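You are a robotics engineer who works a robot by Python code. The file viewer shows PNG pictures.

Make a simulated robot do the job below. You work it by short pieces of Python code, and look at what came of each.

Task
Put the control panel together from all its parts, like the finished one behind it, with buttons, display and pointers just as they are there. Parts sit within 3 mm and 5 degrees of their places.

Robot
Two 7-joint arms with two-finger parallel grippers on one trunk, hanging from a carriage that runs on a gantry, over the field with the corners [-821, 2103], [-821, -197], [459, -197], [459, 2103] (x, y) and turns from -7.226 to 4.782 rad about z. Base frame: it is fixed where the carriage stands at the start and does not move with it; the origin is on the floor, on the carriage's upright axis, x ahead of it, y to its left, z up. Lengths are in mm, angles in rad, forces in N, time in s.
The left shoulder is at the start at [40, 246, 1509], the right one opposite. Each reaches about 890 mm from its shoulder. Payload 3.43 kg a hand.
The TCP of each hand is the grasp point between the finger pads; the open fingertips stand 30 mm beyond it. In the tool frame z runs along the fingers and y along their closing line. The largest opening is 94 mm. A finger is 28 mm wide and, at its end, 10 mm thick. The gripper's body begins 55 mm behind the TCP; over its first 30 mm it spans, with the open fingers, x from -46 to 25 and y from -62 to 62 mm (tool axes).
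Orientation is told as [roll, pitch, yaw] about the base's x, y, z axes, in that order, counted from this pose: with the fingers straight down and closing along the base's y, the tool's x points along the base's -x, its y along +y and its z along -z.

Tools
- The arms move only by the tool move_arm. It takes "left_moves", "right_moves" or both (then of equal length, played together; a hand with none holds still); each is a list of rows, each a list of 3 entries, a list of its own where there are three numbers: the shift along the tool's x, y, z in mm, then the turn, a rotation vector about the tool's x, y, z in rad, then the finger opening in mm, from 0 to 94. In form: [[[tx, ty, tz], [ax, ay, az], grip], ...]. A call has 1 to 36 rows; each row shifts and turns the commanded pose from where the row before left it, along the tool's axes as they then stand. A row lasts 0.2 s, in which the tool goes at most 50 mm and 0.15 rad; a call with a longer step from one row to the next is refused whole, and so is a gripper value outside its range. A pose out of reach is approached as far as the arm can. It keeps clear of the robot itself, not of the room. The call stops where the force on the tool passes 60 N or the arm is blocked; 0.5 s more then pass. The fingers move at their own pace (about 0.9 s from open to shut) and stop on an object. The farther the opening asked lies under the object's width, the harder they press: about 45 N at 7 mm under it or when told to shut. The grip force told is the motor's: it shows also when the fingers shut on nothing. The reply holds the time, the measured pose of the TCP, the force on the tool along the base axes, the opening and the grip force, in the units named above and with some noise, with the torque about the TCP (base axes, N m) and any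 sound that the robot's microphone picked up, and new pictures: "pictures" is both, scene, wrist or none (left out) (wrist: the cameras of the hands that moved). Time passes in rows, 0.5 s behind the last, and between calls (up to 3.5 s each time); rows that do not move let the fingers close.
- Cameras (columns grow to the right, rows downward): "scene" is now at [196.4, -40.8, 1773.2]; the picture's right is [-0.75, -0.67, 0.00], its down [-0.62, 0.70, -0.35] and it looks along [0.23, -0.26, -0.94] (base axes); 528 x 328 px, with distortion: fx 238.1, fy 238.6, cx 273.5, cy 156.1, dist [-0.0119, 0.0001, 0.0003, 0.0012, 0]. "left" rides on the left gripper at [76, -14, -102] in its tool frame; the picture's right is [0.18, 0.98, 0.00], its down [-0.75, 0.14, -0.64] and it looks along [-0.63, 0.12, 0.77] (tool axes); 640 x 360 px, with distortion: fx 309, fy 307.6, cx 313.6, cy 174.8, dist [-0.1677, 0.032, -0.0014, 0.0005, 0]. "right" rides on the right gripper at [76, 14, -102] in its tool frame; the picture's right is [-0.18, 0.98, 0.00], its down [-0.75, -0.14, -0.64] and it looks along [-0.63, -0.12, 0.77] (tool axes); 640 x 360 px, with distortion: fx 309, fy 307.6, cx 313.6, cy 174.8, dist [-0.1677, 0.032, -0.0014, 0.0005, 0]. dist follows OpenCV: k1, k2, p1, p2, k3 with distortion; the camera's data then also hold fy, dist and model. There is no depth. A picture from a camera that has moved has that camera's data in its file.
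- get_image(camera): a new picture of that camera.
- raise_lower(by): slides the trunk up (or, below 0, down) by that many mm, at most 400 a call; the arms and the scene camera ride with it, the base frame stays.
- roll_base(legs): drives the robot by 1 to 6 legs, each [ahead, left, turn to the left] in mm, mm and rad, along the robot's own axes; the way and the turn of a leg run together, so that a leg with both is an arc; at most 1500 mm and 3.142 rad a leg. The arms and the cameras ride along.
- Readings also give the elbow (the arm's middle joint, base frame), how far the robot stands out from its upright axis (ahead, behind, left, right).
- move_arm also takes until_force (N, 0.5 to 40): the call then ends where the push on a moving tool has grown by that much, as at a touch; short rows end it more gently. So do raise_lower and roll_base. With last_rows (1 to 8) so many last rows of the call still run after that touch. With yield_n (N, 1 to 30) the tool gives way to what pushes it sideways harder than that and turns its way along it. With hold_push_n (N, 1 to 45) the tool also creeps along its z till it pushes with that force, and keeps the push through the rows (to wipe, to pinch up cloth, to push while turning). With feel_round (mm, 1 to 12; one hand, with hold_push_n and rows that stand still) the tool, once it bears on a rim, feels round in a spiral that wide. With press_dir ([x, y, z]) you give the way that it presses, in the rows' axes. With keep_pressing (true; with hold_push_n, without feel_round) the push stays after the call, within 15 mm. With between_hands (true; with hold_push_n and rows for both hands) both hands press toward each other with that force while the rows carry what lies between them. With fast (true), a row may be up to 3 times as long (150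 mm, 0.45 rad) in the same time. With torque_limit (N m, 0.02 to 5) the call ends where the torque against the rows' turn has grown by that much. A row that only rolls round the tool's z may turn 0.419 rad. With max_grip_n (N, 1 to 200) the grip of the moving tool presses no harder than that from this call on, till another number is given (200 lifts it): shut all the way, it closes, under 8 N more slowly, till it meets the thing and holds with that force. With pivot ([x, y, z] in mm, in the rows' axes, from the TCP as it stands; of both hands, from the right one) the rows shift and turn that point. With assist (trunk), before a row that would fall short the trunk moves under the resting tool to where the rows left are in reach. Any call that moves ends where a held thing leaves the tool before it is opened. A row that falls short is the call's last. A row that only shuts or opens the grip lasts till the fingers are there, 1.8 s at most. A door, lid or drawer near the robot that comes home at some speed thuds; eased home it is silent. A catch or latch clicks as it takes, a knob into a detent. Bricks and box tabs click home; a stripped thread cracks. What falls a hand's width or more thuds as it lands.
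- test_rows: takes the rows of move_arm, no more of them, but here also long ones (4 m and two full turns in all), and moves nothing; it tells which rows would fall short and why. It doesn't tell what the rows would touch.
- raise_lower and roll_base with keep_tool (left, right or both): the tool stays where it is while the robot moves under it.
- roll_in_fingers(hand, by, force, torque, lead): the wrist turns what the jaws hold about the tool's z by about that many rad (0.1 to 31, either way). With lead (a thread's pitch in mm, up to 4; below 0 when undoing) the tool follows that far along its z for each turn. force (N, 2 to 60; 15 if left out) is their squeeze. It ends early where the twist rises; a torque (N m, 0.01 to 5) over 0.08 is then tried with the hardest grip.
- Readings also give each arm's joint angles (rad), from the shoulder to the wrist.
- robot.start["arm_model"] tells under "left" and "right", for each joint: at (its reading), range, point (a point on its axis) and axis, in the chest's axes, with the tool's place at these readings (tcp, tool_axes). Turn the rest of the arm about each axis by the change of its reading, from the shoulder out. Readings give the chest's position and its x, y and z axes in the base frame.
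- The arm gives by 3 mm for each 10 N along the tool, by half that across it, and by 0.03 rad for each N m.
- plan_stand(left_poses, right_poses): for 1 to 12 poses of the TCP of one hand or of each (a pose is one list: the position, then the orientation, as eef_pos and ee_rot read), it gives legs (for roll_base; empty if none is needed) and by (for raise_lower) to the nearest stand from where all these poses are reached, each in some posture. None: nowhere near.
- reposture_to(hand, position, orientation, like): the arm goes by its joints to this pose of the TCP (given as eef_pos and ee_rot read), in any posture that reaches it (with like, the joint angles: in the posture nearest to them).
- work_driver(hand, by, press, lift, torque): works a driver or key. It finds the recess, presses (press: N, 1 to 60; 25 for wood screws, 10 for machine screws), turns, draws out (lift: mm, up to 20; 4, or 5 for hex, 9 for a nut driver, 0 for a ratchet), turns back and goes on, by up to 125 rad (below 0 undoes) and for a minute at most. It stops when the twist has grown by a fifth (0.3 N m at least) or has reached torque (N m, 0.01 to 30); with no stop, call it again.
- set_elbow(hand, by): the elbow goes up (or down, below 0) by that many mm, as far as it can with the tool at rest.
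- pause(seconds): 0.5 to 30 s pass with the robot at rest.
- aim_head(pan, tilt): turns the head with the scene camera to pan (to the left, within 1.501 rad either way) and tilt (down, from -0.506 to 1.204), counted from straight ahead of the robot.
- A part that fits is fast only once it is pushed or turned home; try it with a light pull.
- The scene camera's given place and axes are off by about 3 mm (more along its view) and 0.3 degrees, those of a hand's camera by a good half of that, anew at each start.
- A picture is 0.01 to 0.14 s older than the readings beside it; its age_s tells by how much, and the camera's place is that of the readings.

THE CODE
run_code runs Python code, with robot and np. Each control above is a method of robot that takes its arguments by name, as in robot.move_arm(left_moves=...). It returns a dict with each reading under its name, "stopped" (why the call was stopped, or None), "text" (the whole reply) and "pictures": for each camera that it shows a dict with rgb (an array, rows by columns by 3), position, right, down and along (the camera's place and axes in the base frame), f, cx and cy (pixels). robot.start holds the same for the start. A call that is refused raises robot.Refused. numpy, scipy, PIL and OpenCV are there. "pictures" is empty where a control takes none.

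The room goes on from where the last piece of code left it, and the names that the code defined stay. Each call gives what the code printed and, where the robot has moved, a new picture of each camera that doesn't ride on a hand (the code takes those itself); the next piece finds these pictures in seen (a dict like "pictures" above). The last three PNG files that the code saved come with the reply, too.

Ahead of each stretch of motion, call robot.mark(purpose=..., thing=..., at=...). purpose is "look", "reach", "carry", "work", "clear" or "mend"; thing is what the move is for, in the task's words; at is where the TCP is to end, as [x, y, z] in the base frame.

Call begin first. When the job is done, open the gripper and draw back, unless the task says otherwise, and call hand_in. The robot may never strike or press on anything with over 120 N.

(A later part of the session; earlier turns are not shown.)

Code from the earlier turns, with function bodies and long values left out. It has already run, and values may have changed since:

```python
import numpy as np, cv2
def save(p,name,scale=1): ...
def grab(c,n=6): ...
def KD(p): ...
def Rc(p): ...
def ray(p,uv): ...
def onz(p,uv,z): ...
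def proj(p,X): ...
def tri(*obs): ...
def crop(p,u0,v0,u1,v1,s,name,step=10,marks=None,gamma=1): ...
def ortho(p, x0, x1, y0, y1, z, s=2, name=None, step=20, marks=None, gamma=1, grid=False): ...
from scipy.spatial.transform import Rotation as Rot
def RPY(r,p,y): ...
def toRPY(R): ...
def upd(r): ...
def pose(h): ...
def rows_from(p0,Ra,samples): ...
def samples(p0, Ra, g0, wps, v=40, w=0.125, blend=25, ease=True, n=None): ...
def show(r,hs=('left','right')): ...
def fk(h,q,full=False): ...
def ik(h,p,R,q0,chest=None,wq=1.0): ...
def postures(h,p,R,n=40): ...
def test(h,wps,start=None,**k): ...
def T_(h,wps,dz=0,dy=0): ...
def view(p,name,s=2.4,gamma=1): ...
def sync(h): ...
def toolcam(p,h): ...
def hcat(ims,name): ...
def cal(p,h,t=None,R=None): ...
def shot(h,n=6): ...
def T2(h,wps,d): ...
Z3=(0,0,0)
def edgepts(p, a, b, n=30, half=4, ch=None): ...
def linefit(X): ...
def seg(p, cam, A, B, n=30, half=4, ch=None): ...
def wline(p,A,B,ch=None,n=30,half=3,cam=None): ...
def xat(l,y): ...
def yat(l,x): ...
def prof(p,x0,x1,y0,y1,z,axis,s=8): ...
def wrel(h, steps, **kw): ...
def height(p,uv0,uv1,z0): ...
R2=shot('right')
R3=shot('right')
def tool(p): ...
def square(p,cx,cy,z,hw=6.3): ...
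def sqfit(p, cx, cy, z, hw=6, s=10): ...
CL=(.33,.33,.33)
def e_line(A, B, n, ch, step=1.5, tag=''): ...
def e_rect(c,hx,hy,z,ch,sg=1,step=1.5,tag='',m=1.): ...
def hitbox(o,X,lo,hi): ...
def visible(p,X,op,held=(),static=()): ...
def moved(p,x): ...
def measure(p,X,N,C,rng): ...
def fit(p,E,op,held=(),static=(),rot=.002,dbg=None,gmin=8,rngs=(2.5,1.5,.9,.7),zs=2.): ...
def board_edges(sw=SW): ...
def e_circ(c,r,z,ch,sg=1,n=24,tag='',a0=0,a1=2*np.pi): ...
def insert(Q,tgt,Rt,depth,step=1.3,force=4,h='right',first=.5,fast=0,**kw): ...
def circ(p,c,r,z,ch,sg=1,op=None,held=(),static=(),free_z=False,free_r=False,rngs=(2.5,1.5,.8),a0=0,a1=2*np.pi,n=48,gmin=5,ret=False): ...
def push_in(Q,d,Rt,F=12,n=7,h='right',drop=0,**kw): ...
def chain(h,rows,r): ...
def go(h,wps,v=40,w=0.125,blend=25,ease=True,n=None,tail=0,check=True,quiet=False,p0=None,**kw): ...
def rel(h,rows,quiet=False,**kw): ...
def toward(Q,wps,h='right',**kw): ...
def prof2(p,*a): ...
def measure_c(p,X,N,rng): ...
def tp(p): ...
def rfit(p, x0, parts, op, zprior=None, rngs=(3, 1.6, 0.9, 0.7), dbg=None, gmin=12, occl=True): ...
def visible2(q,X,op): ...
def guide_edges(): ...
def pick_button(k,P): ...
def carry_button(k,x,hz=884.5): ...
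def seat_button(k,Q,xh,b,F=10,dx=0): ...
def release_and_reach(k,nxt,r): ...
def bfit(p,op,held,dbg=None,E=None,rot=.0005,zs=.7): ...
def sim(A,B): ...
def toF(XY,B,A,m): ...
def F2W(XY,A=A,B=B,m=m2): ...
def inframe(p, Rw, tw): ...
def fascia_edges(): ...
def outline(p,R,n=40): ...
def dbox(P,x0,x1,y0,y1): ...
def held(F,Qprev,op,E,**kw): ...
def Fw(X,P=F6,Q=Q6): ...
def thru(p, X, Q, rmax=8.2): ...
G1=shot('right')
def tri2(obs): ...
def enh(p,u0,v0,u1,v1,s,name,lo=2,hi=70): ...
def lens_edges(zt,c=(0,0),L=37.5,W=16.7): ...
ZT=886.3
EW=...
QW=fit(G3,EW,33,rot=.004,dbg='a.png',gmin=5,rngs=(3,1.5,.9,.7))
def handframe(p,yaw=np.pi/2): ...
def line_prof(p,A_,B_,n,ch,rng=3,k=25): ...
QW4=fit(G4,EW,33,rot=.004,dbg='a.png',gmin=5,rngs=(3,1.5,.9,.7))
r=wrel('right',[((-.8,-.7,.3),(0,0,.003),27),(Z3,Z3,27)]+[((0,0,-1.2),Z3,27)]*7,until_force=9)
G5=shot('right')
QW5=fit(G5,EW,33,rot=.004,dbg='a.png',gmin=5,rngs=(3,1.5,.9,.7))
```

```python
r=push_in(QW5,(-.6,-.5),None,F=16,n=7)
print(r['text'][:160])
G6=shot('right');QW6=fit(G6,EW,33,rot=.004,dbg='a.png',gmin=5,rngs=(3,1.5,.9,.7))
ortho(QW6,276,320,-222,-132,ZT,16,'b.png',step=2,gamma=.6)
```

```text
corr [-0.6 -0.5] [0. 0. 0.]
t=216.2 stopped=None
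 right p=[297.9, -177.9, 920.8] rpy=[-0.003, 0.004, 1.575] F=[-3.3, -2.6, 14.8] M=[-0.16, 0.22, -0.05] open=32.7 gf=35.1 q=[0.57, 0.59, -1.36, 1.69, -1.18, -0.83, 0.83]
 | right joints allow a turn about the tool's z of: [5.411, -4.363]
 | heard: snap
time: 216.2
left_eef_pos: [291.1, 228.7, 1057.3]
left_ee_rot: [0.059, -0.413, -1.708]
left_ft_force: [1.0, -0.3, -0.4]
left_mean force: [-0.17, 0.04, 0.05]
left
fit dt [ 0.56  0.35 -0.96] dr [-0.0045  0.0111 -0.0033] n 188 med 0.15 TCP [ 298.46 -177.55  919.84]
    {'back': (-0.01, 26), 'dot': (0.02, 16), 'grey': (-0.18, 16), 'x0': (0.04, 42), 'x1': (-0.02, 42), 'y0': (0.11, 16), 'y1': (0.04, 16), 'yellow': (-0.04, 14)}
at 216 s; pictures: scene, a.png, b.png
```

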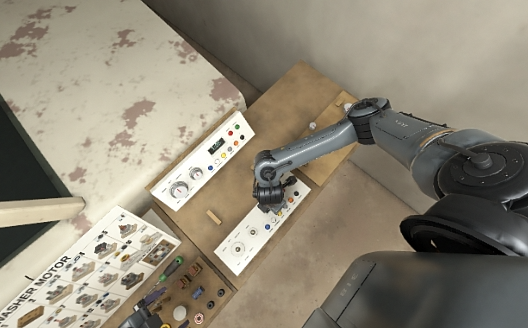

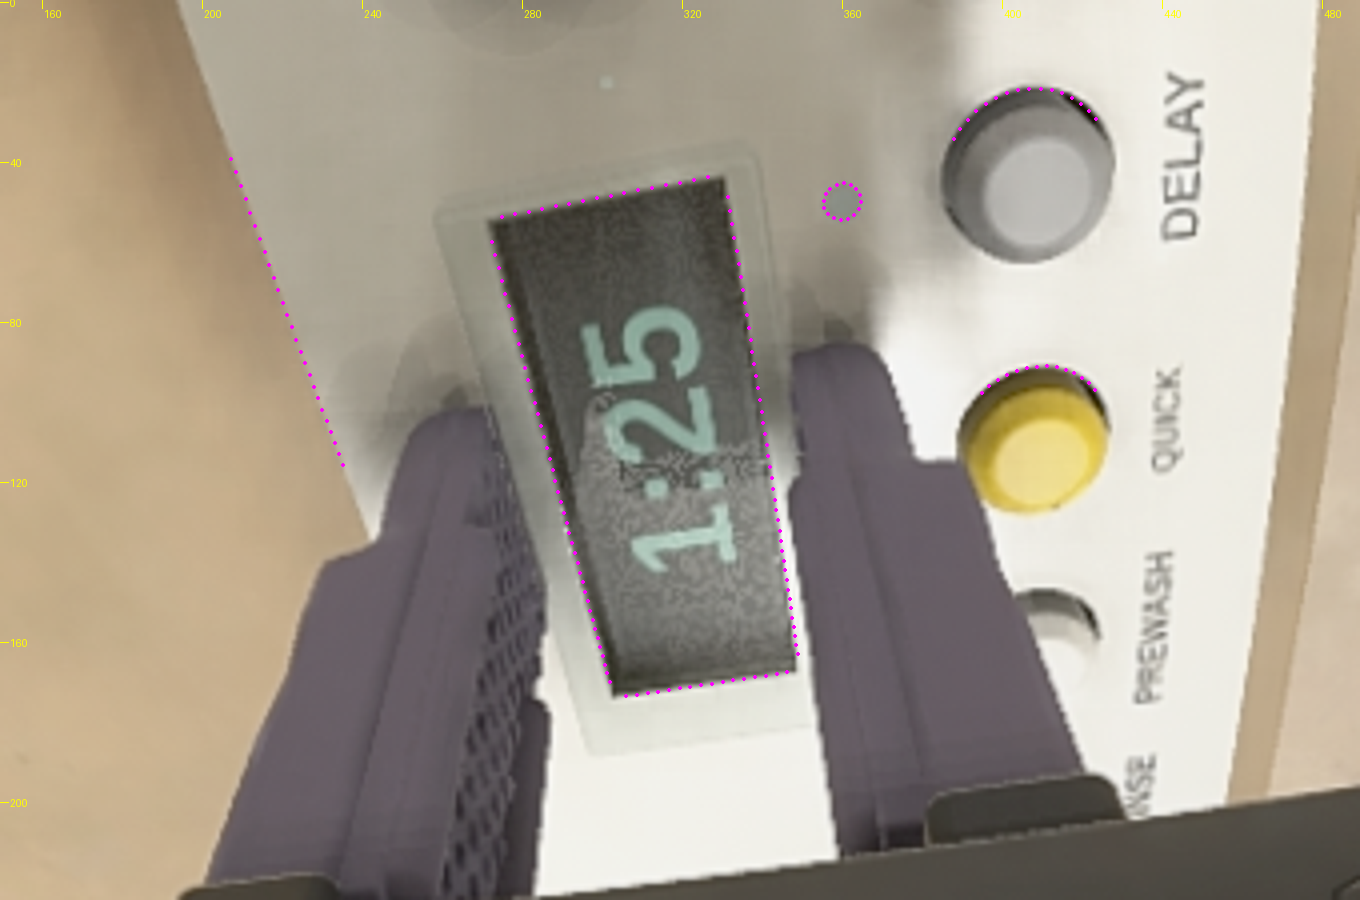

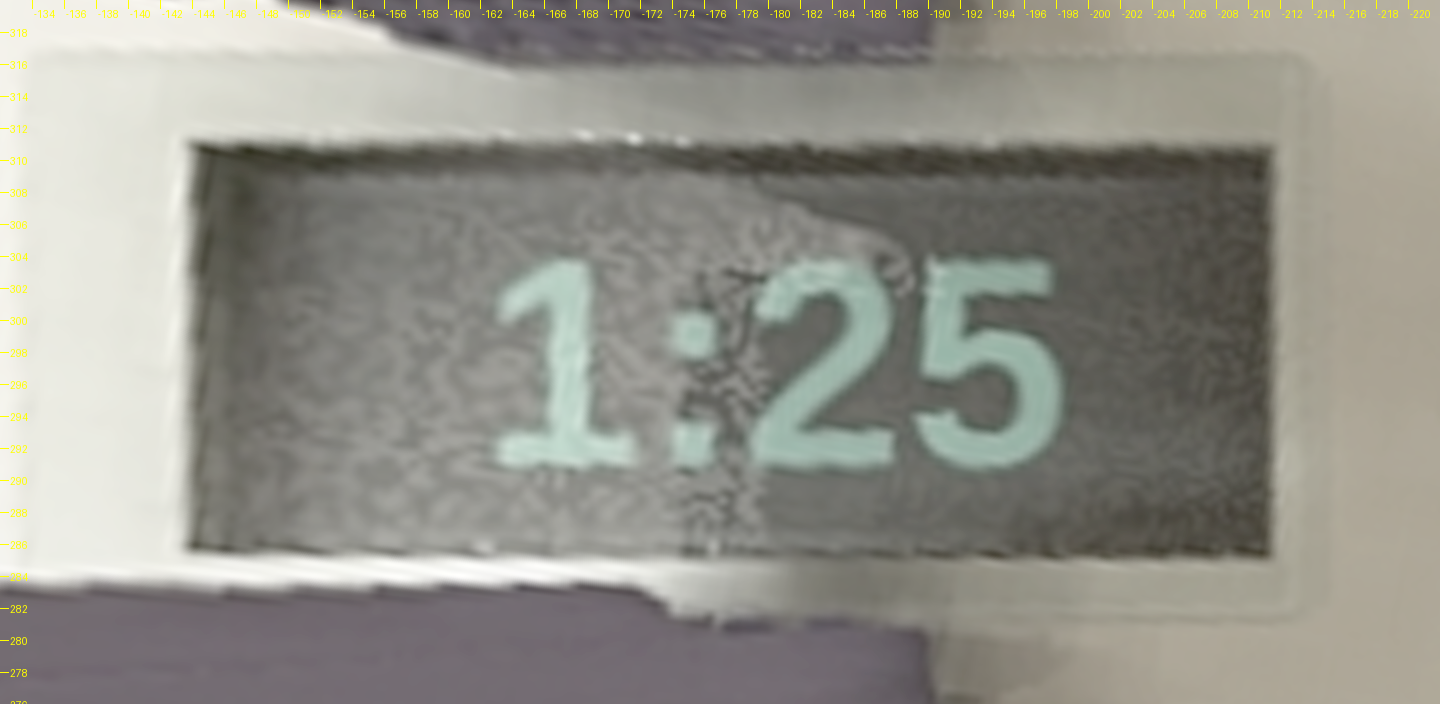

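```python
robot.mark(purpose='work',thing='lens',at=[298.4,-177.6,921])
r=wrel('right',[((0,0,3),Z3,27),((0,0,2.6),Z3,27),((0,0,1),Z3,27),(Z3,Z3,27),(Z3,Z3,27)])
fz=r['right_ft_force'][2];print(fz,r.get('right_mean force'))
G7=shot('right');QW7=fit(G7,EW,33,rot=.004,gmin=5,rngs=(3,1.5,.9,.7))
if fz<-2.5 and QW7['t'][2]<921:
    robot.mark(purpose='clear',thing='lens',at=[298,-178,950])
    r=wrel('right',[((0,0,-1),Z3,42),(Z3,Z3,42)],quiet=True)
    p0=pose('right')[0]
    robot.mark(purpose='reach',thing='big ring',at=[316,-530,878.5])
    r=go('right',[((p0[0],p0[1],936),None,42),((300,-205,952),RPY(0,0,np.pi/2),70),((316,-515,930),None,70),((316,-531,897),None,None)],v=38,blend=14,tail=1)
    G8=shot('right')
    crop(G8,170,0,470,215,5,'a.png',step=20,gamma=.9)
    LC=shot('left');crop(LC,235,55,365,225,6,'b.png',step=20)
```

```text
t=217.3 stopped=None
 right p=[297.8, -177.9, 920.8] rpy=[-0.003, 0.004, 1.575] F=[3.1, -0.1, -3.3] M=[-0.07, 0.11, -0.04] open=32.7 gf=35.6 q=[0.57, 0.6, -1.36, 1.7, -1.18, -0.83, 0.83]
 | right joints allow a turn about the tool's z of: [5.411, -4.363]
-3.3 [2.68, -1.18, -3.36]
fit dt [ 0.66  0.32 -0.93] dr [-0.004   0.0114 -0.0035] n 188 med 0.17 TCP [ 298.46 -177.58  919.87]
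t=222.2 stopped=None
 right p=[315.3, -530.8, 897.9] rpy=[0.002, 0.0, 1.574] F=[0.1, 1.2, 0.6] M=[-0.02, -0.02, 0.04] open=70.0 gf=0.1 q=[0.49, 1.17, -1.3, 1.4, -0.76, -0.24, 0.07]
 | right joints allow a turn about the tool's z of: [3.142, -3.316]
 rows 14 err [-0.7  0.2  0.9]
at 222 s; pictures: scene, a.png, b.png
```

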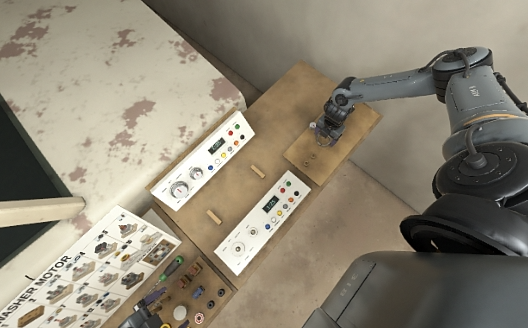

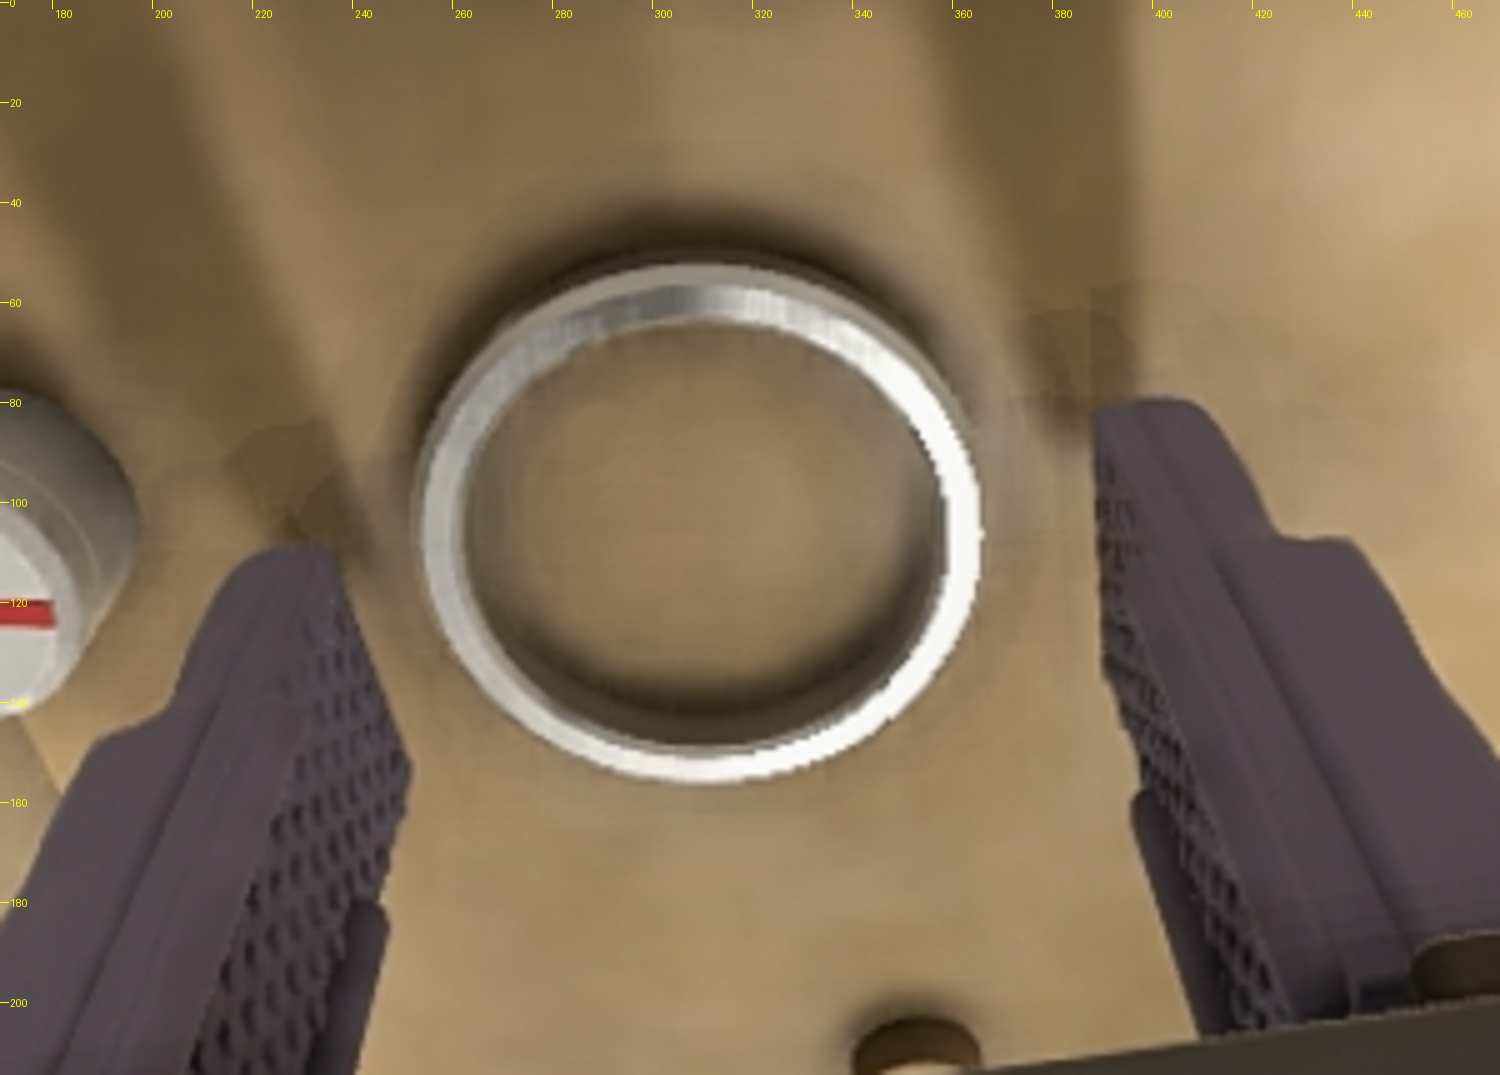

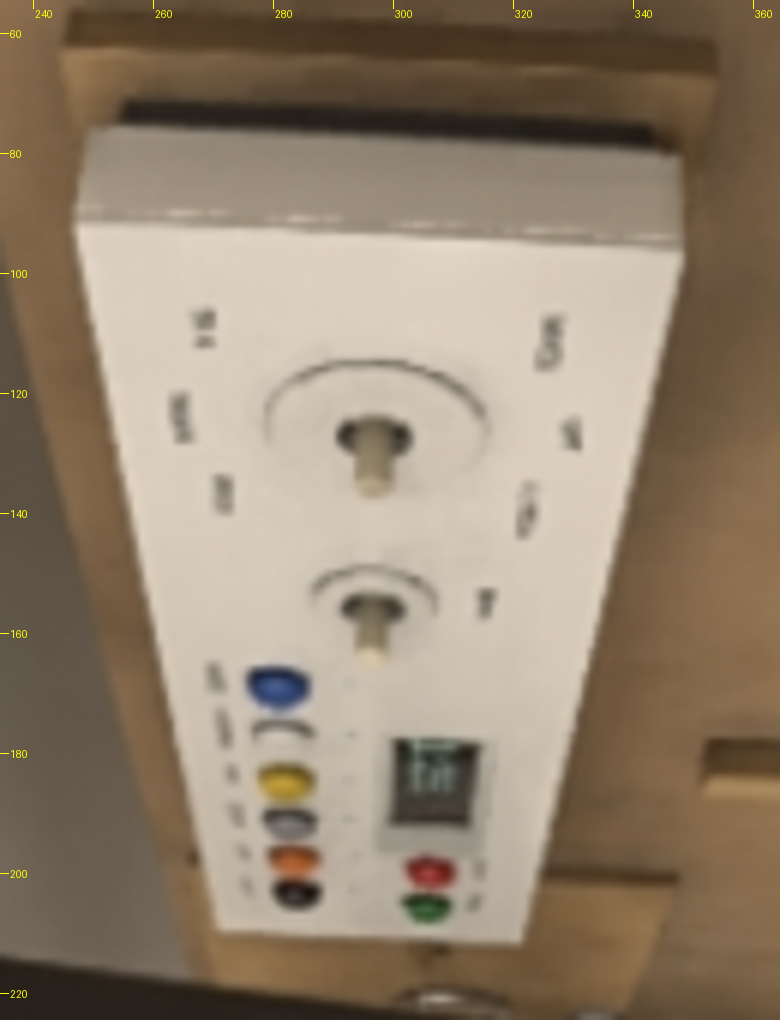

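```python
ortho(G8,278,354,-570,-492,855,15,'a.png',step=2,gamma=.7)
cB=(316,-530)
for z in(853,855,857):
    for p,nm in((G8,'G8'),(G1,'G1'),(R2,'R2'),(R3,'R3')):
        c0=onz(p,proj(p,[(316,-530,854)])[0],z)
        print(nm,z,'outer',end=' ');circ(p,c0,28,z,(0,0,1),sg=1,free_r=True,op=70 if nm=='G8' else None)
```

```text
G8 853 outer circ [ 318.07 -528.42  853.     29.04] n 44 med 0.04
G1 853 outer circ [ 317.98 -529.56  853.     28.92] n 38 med 0.1
R2 853 outer circ [ 318.61 -529.46  853.     29.75] n 46 med 0.12
R3 853 outer circ [ 318.09 -529.79  853.     29.97] n 45 med 0.07
G8 855 outer circ [ 317.85 -529.47  855.     28.64] n 43 med 0.05
G1 855 outer circ [ 317.86 -531.16  855.     28.57] n 38 med 0.1
R2 855 outer circ [ 318.06 -527.41  855.     29.32] n 46 med 0.12
R3 855 outer circ [ 317.48 -527.57  855.     29.5 ] n 45 med 0.07
G8 857 outer circ [ 317.58 -531.66  857.     29.04] n 42 med 0.16
G1 857 outer circ [ 317.77 -532.75  857.     28.23] n 39 med 0.09
R2 857 outer circ [ 317.52 -525.37  857.     28.89] n 46 med 0.12
R3 857 outer circ [ 316.87 -525.34  857.     29.03] n 45 med 0.07
at 222 s; pictures: a.png
```

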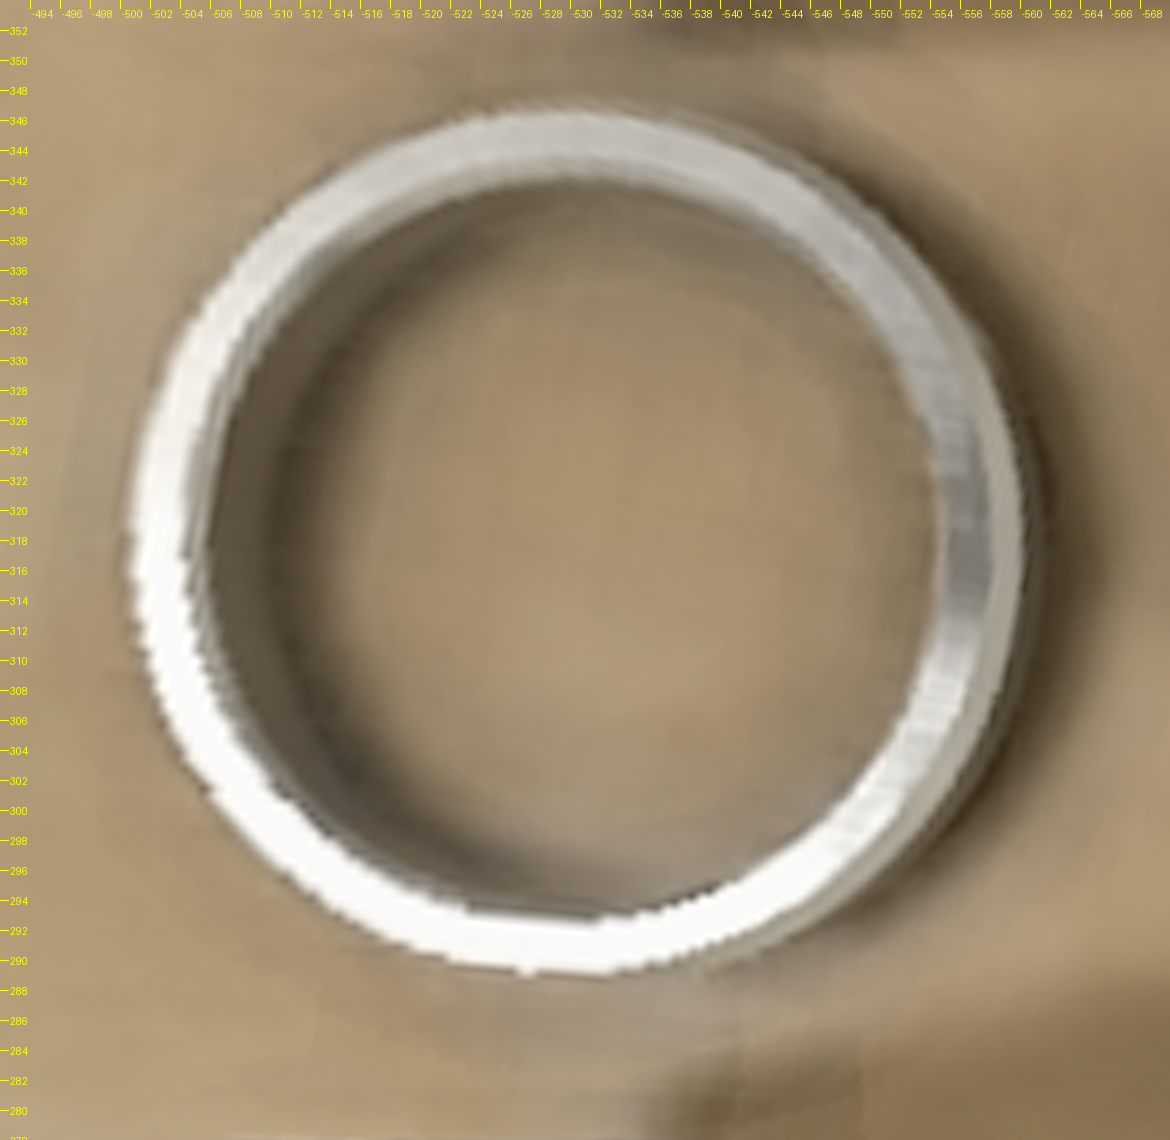

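```python
r=toward(G8,[((317.9,-529.0,888),RPY(0,0,np.pi/2),70),((317.9,-529.0,879.0),None,68)],v=8,blend=2,until_force=4)
r=rel('right',[(Z3,Z3,55)])
G9=shot('right')
crop(G9,170,0,470,215,5,'a.png',step=20,gamma=.9)
H9=handframe(G9)
ortho(H9,-38,38,-40,40,-25,15,'b.png',step=2,gamma=.7)
for z in(-24,-25,-26): circ(H9,(0,0),28.8,z,(0,0,1),sg=1,free_r=True,op=60)
```

```text
t=223.7 stopped=None
 right p=[317.7, -529.2, 878.4] rpy=[0.003, 0.0, 1.574] F=[0.4, 0.1, -0.2] M=[0.03, -0.01, 0.03] open=67.8 gf=0.0 q=[0.49, 1.11, -1.31, 1.33, -0.75, -0.23, 0.04]
 | right joints allow a turn about the tool's z of: [6.283, -3.316]
 rows 5 err [-0.2 -0.2 -0.6]
t=224.4 stopped=None
 right p=[317.7, -529.2, 878.4] rpy=[0.003, 0.0, 1.574] F=[-0.8, -0.2, -0.4] M=[-0.01, -0.01, -0.01] open=59.2 gf=22.0 q=[0.49, 1.11, -1.31, 1.33, -0.75, -0.23, 0.04]
 | right joints allow a turn about the tool's z of: [6.283, -3.316]
circ [ -0.23  -2.34 -24.    29.51] n 42 med 0.13
circ [ -0.07  -1.76 -25.    29.76] n 40 med 0.1
circ [  0.06  -1.18 -26.    30.01] n 39 med 0.08
at 224 s; pictures: scene, a.png, b.png
```

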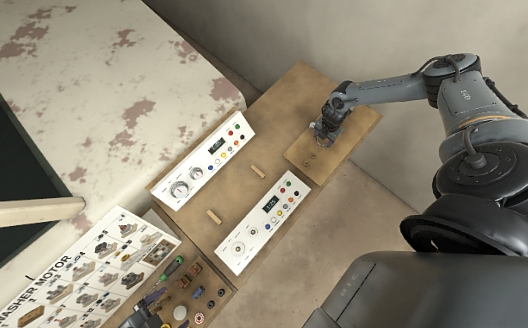

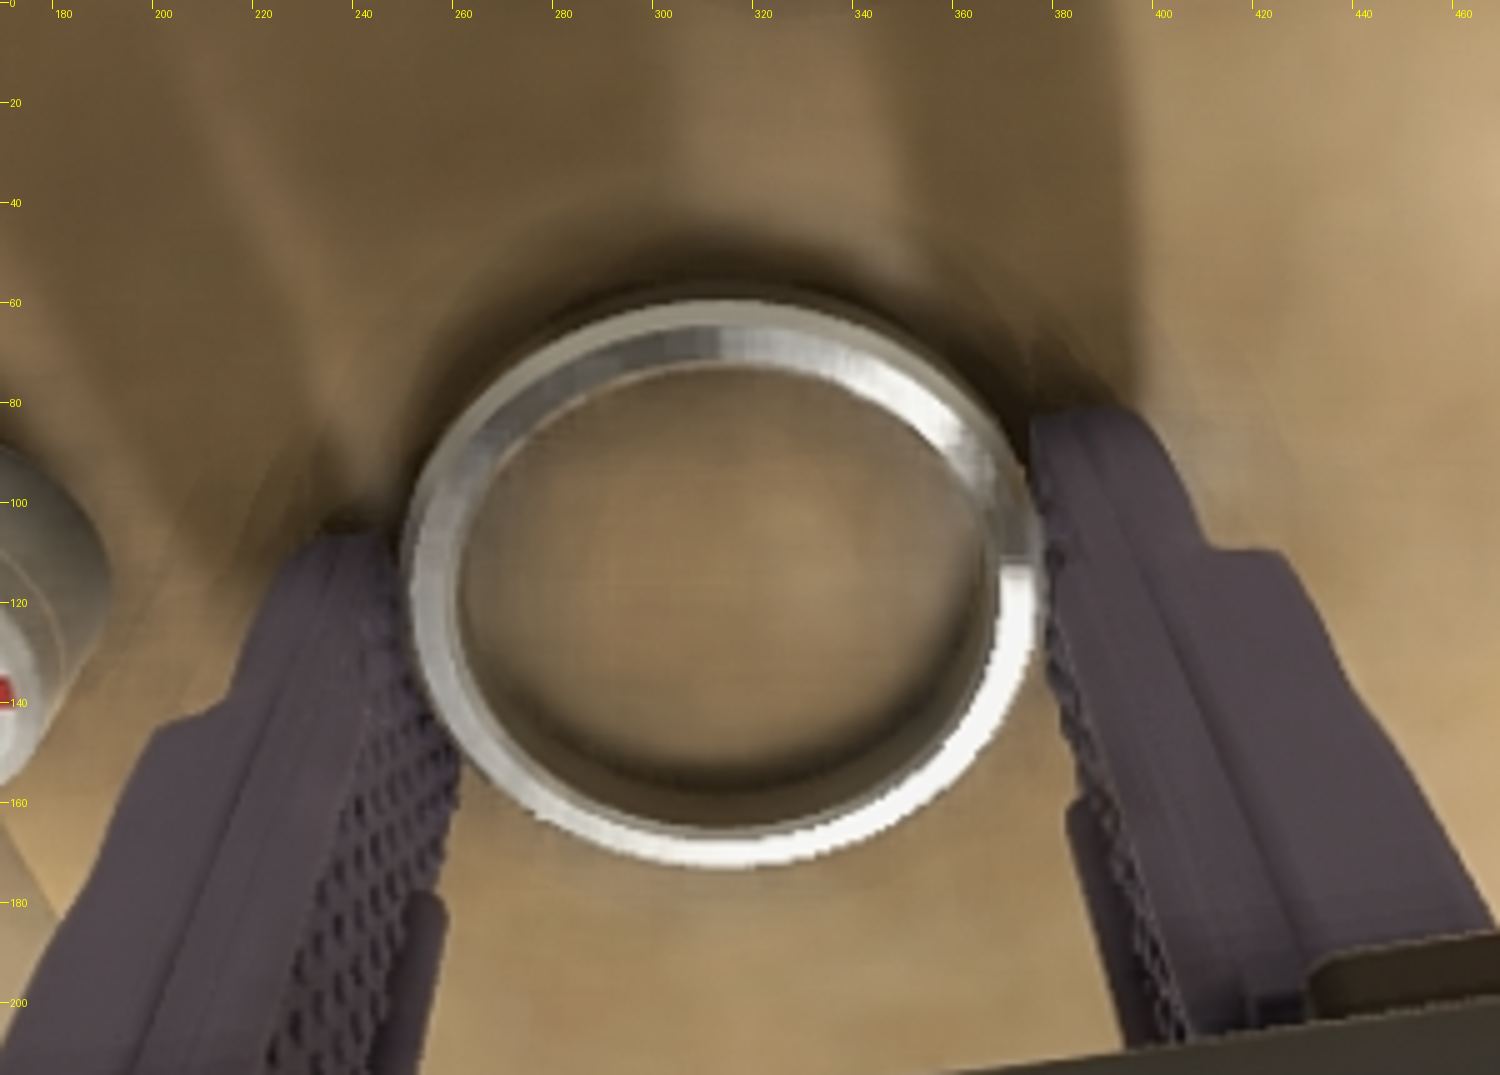

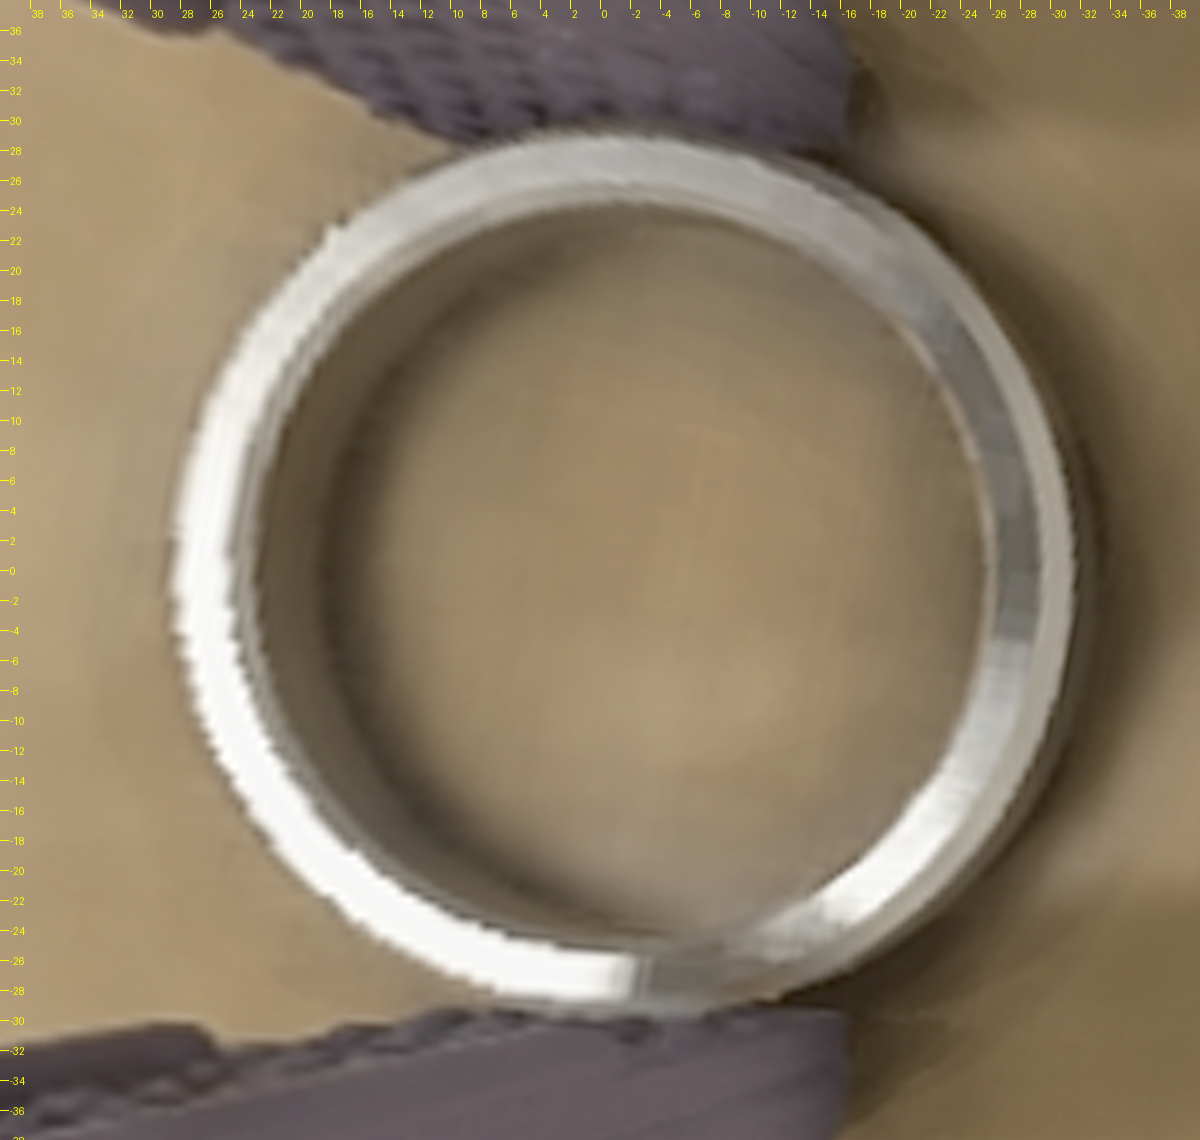

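```python
robot.mark(purpose='carry',thing='big ring',at=[279.2,11.9,917])
p0=pose('right')[0]
r=go('right',[((p0[0],p0[1],900),None,53),((312,-470,950),None,None),((280,-15,958),RPY(0,0,np.pi/2),None),((279.2,12.2,944),None,None),((279.2,12.2,924),None,None)],v=36,blend=12,tail=1)
G10=shot('right');LD=shot('left')
crop(G10,170,0,470,215,5,'a.png',step=20,gamma=.9)
ortho(G10,239,319,-30,52,ZT+2,14,'b.png',step=2,gamma=1.3)
crop(LD,260,85,340,175,10,'c.png',step=10)
```

```text
t=228.6 stopped=None
 right p=[281.5, 11.7, 922.9] rpy=[0.0, 0.001, 1.574] F=[-0.4, 0.6, 0.6] M=[-0.02, 0.01, -0.03] open=58.7 gf=35.7 q=[0.84, 0.04, -1.76, 1.37, -1.18, -0.66, 1.27]
 | right joints allow a turn about the tool's z of: [4.712, -4.887]
 rows 20 err [ 2.3 -0.5 -1.1]
at 229 s; pictures: scene, a.png, b.png, c.png
```

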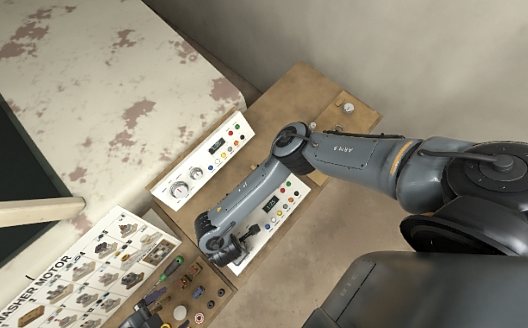

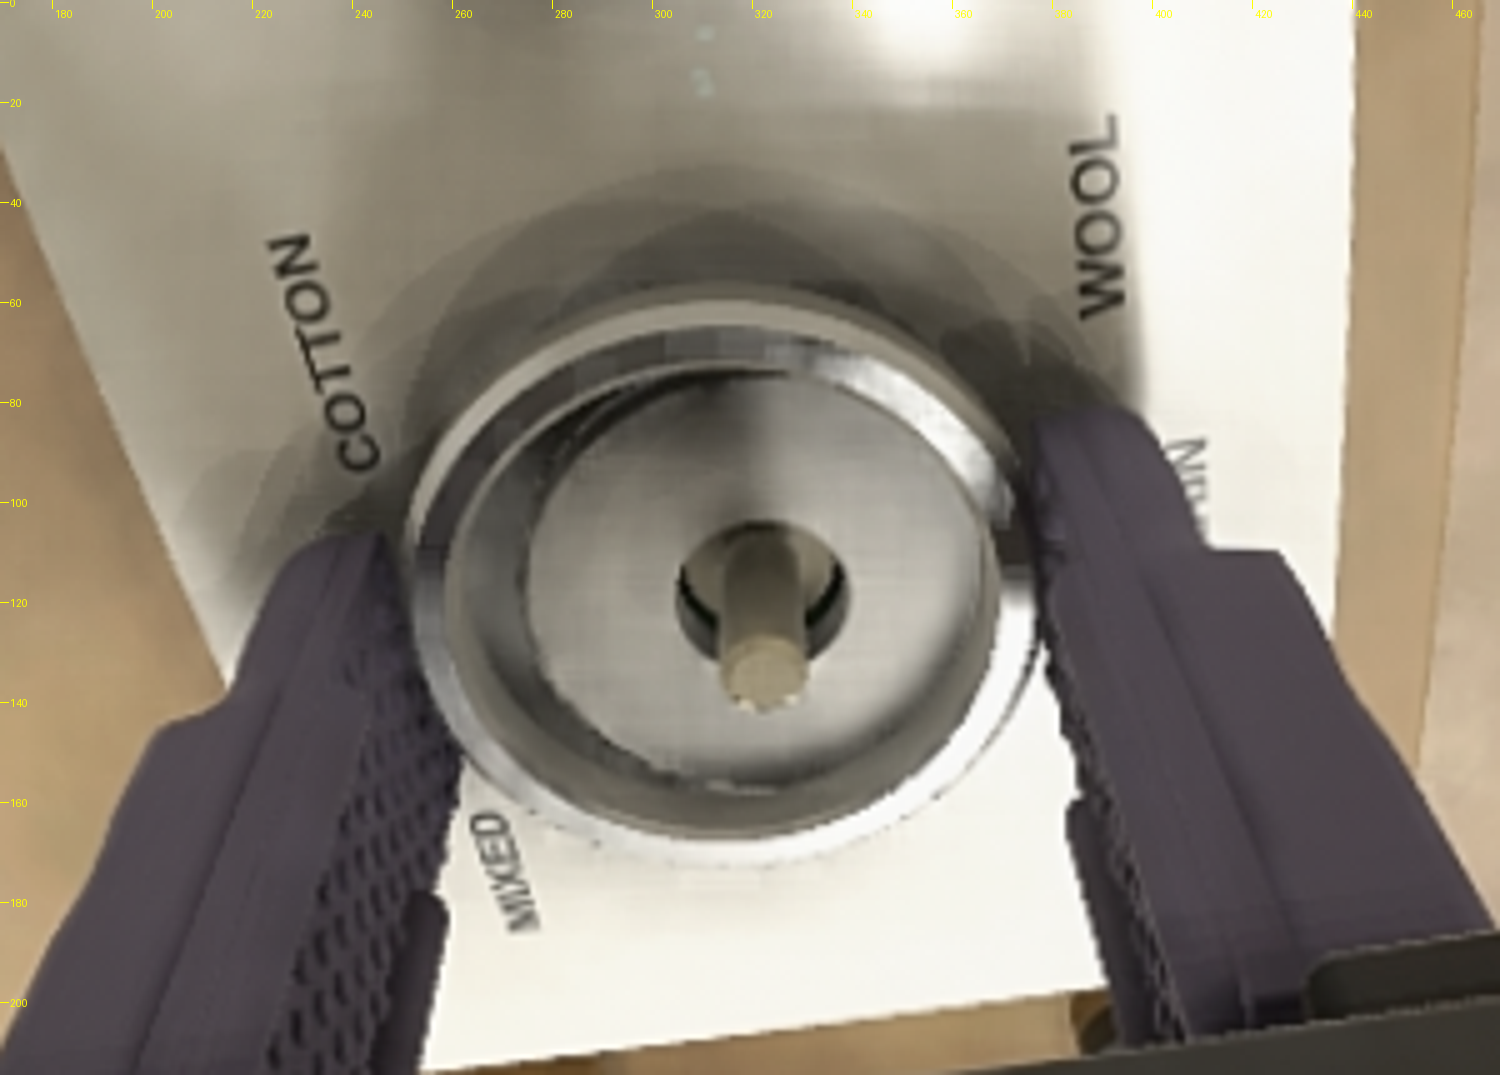

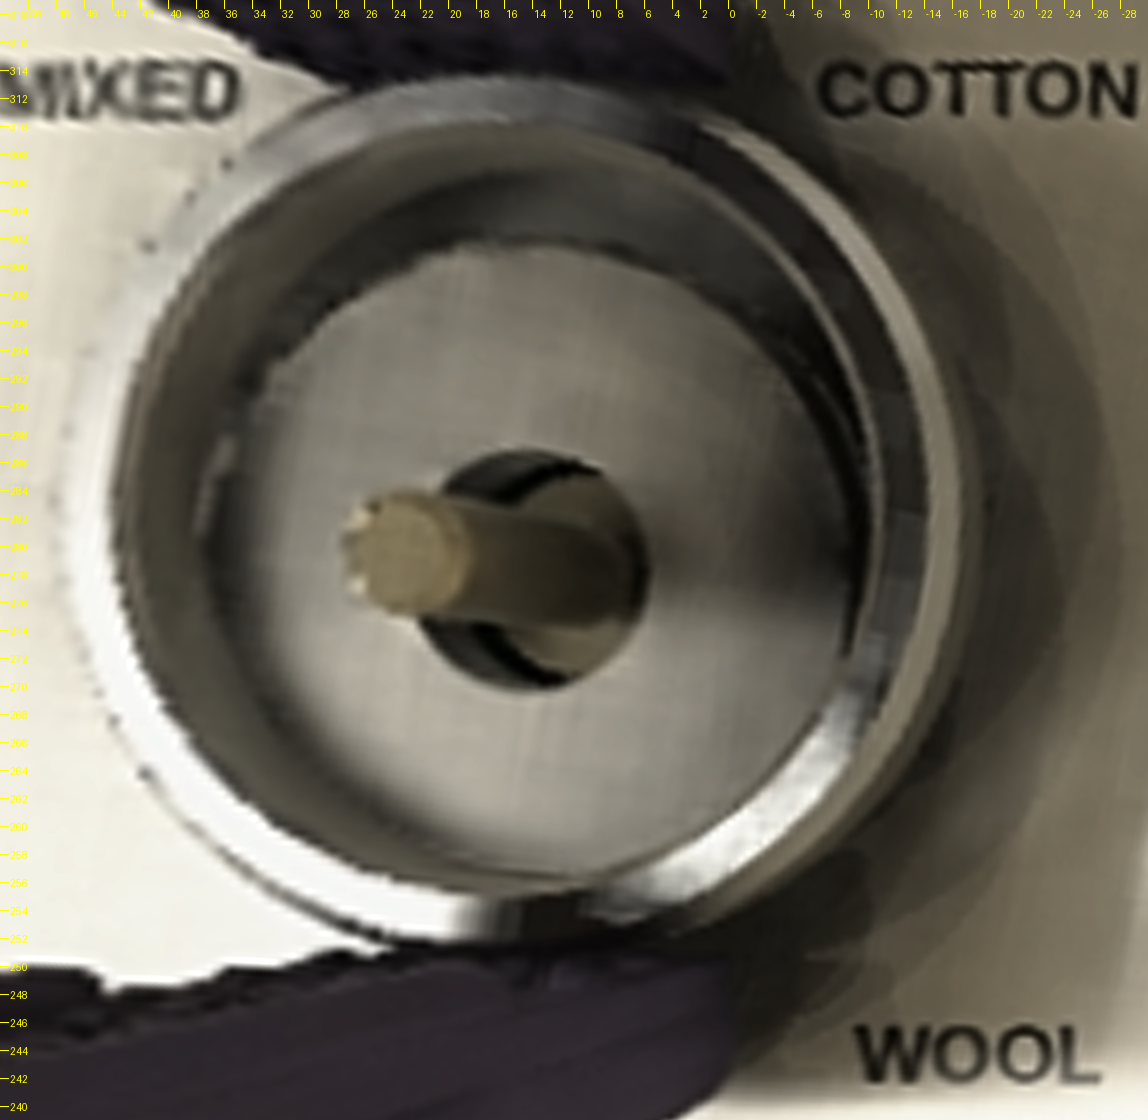

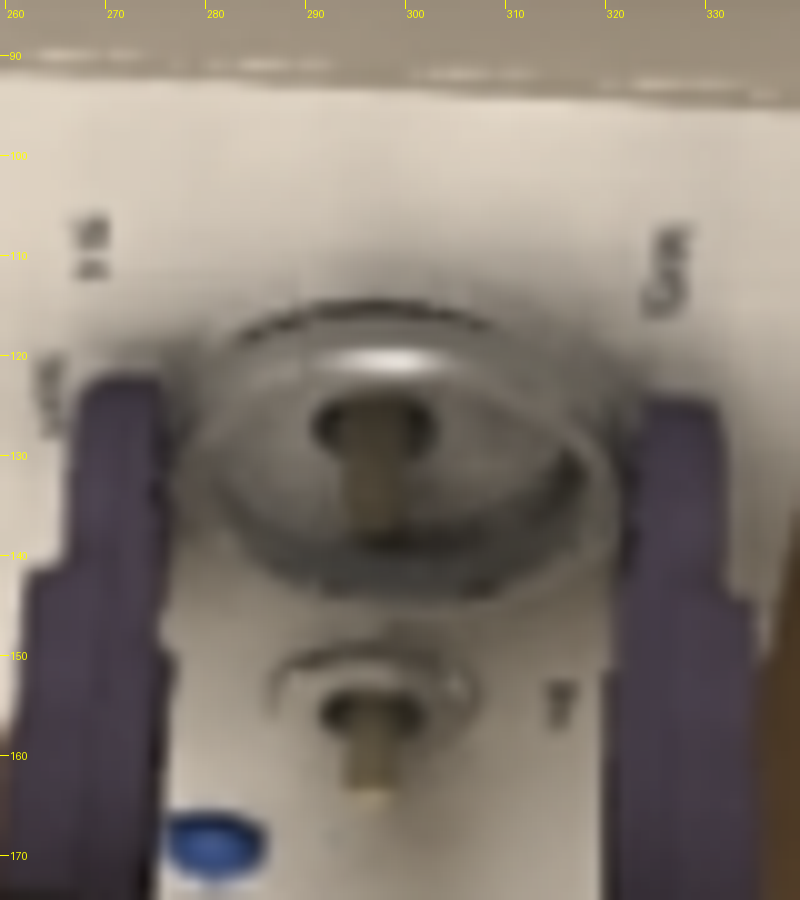

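```python
EE=e_line((222,-35,ZT),(222,0,ZT),(1,0,0),(0,0,1),tag='front')+e_line((336,-40,ZT),(336,10,ZT),(-1,0,0),(0,0,1),tag='back')+e_line((255,73.8,ZT),(305,73.8,ZT),(0,-1,0),(0,0,1),tag='end')
QE=fit(G10,EE,59,rot=.002,dbg='a.png',gmin=4,rngs=(3,1.5,.9,.7),zs=4)
for zb in(888.3,889.3,890.3,891.3):
    print(zb,'hole',end=' ');x=circ(QE,onz(QE,np.array([322,118.5]),zb),8.4,zb,CL,sg=-1,free_r=True,a0=np.pi*.75,a1=np.pi*2.25)
    print('   boss',end=' ');circ(QE,x[:2],22.8,zb,CL,sg=1,free_r=True,a0=-1.3,a1=.9,gmin=3)
print('shaft top',end=' ');circ(QE,onz(QE,np.array([322,134.5]),905),3.8,905,(1,0,-1),sg=1,free_r=True,gmin=2,a0=-.3,a1=3.4)
H10=handframe(G10)
for nm,A_,B_,n,o in [('far',(-3,22,-25),(3,22,-25),(0,1,0),22),('near',(-3,-29,-25),(3,-29,-25),(0,1,0),-29)]:
  for Hh in(H9,H10):
    s,v=line_prof(Hh,A_,B_,n,CL,rng=8,k=7);print(nm,' '.join(f'{a+o:.1f}:{b:.0f}' for a,b in zip(s[::4],v[::4])))
```

```text
fit dt [ 0.98 -1.31 -1.  ] dr [-0.0001  0.      0.0002] n 67 med 0.07 TCP [282.48  10.39 921.9 ]
    {'back': (0.0, 29), 'end': (0.01, 17), 'front': (0.01, 21)}
888.3 hole circ [279.14  12.38 888.3    8.54] n 48 med 0.03
   boss circ [279.36  12.38 888.3   22.71] n 48 med 0.05
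889.3 hole circ [279.07  11.82 889.3    8.47] n 48 med 0.03
   boss circ [279.29  11.82 889.3   22.54] n 48 med 0.05
890.3 hole circ [278.99  11.26 890.3    8.41] n 48 med 0.03
   boss circ [279.22  11.25 890.3   22.36] n 48 med 0.05
891.3 hole circ [278.92  10.69 891.3    8.34] n 48 med 0.03
   boss circ [279.14  10.69 891.3   22.19] n 48 med 0.05
shaft top circ [279.02  10.36 905.     3.84] n 48 med 0.05
far 14.0:70 14.4:64 14.8:57 15.2:50 15.6:45 16.0:40 16.4:36 16.8:33 17.2:31 17.6:28 18.0:27 18.4:30 18.8:36 19.2:41 19.6:43 20.0:44 20.4:45 20.8:47 21.2:48 21.6:49 22.0:49 22.4:48 22.8:64 23.2:98 23.6:119 24.0:115 24.4:132 24.8:181 25.2:223 25.6:240 26.0:245 26.4:243 26.8:244 27.2:243 27.6:224 28.0:185 28.4:138 28.8:108 29.2:106 29.6:114 30.0:117
far 14.0:122 14.4:113 14.8:104 15.2:94 15.6:84 16.0:75 16.4:68 16.8:64 17.2:60 17.6:59 18.0:66 18.4:76 18.8:82 19.2:76 19.6:71 20.0:73 20.4:77 20.8:80 21.2:82 21.6:83 22.0:83 22.4:83 22.8:87 23.2:101 23.6:112 24.0:109 24.4:120 24.8:165 25.2:215 25.6:238 26.0:244 26.4:242 26.8:241 27.2:240 27.6:233 28.0:224 28.4:215 28.8:214 29.2:220 29.6:224 30.0:225
near -37.0:48 -36.6:45 -36.2:41 -35.8:38 -35.4:36 -35.0:34 -34.6:32 -34.2:29 -33.8:25 -33.4:23 -33.0:28 -32.6:34 -32.2:33 -31.8:32 -31.4:84 -31.0:124 -30.6:127 -30.2:125 -29.8:128 -29.4:102 -29.0:71 -28.6:67 -28.2:69 -27.8:70 -27.4:70 -27.0:67 -26.6:72 -26.2:98 -25.8:94 -25.4:68 -25.0:60 -24.6:64 -24.2:66 -23.8:68 -23.4:70 -23.0:72 -22.6:73 -22.2:75 -21.8:76 -21.4:77 -21.0:79
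near -37.0:75 -36.6:70 -36.2:67 -35.8:66 -35.4:65 -35.0:64 -34.6:63 -34.2:62 -33.8:59 -33.4:57 -33.0:65 -32.6:78 -32.2:81 -31.8:81 -31.4:104 -31.0:131 -30.6:134 -30.2:132 -29.8:135 -29.4:112 -29.0:70 -28.6:58 -28.2:59 -27.8:60 -27.4:60 -27.0:56 -26.6:60 -26.2:90 -25.8:92 -25.4:52 -25.0:26 -24.6:21 -24.2:22 -23.8:31 -23.4:43 -23.0:49 -22.6:51 -22.2:51 -21.8:52 -21.4:54 -21.0:56
at 229 s; pictures: a.png
```

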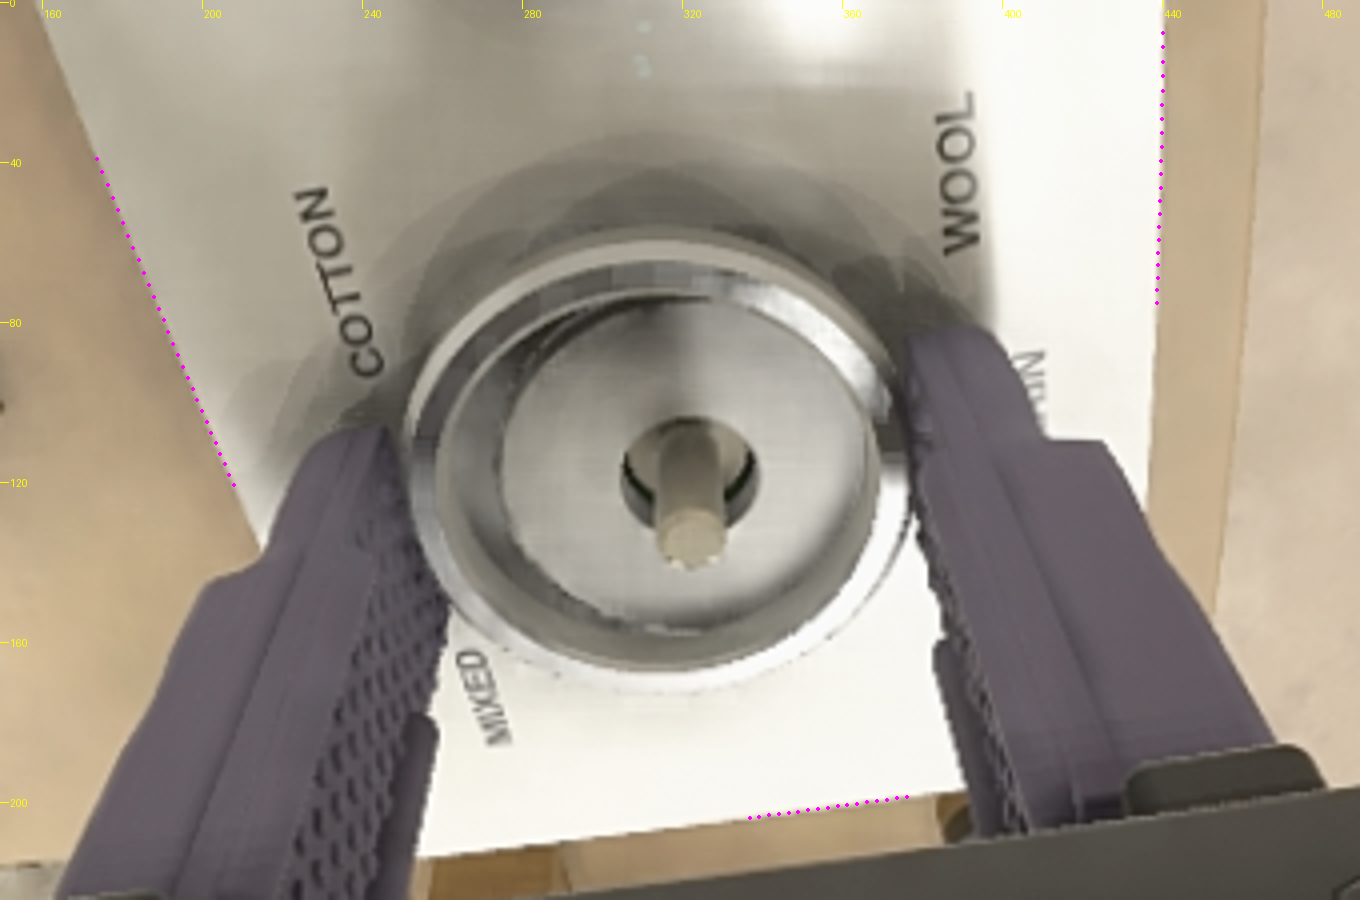

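```python
r=wrel('right',[((-3.3,2.4,0),(0,0,-.003),53),((0,0,-.6),Z3,53)]+[((0,0,-1.3),Z3,53)]*7,until_force=9)
print(r['text'][:100])
G11=shot('right');QE=fit(G11,EE,59,rot=.002,gmin=4,rngs=(3,1.5,.9,.7),zs=4)
x=circ(QE,(279.1,12.1),8.5,888.8,CL,sg=-1,free_r=True,a0=np.pi*.75,a1=np.pi*2.25)
crop(G11,220,30,420,200,7,'a.png',step=20,gamma=.9)
LE=shot('left');crop(LE,260,85,340,175,10,'c.png',step=10)
```

```text
t=230.8 stopped=stopped in row 8 (right hand): the force on the tool changed by as much as was asked; the commanded pose now lies on the row's line, as far along as the tool got
 right p=[279.0, 13.4, 920.1] rpy=[0.0, 0.0, 1.566] F=[-0.1, 0.2, 1.2] M=[-0.02, 0.02, -0.01] open=58.7 gf=35.0 q=[0.83, 0.03, -1.76, 1.36, -1.18, -0.67, 1.27]
 | right joints allow a turn about the tool's z of: [4.538, -4.887]
 | stopped in row 8 (right hand): the force on the tool changed by as much as was asked; the commanded pose now lies on the row's line, as far along as the tool got
time: 230.8
left_eef_pos: [291.5, 229.7, 1058.9]
left_ee_rot: [0.059, -0.413, -1.708]
left_ft_force:
fit dt [-0.41 -0.32 -1.89] dr [-0.0001  0.      0.0002] n 57 med 0.05 TCP [278.59  13.08 918.21]
circ [279.06  12.14 888.8    8.51] n 48 med 0.02
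at 231 s; pictures: scene, a.png, c.png
```

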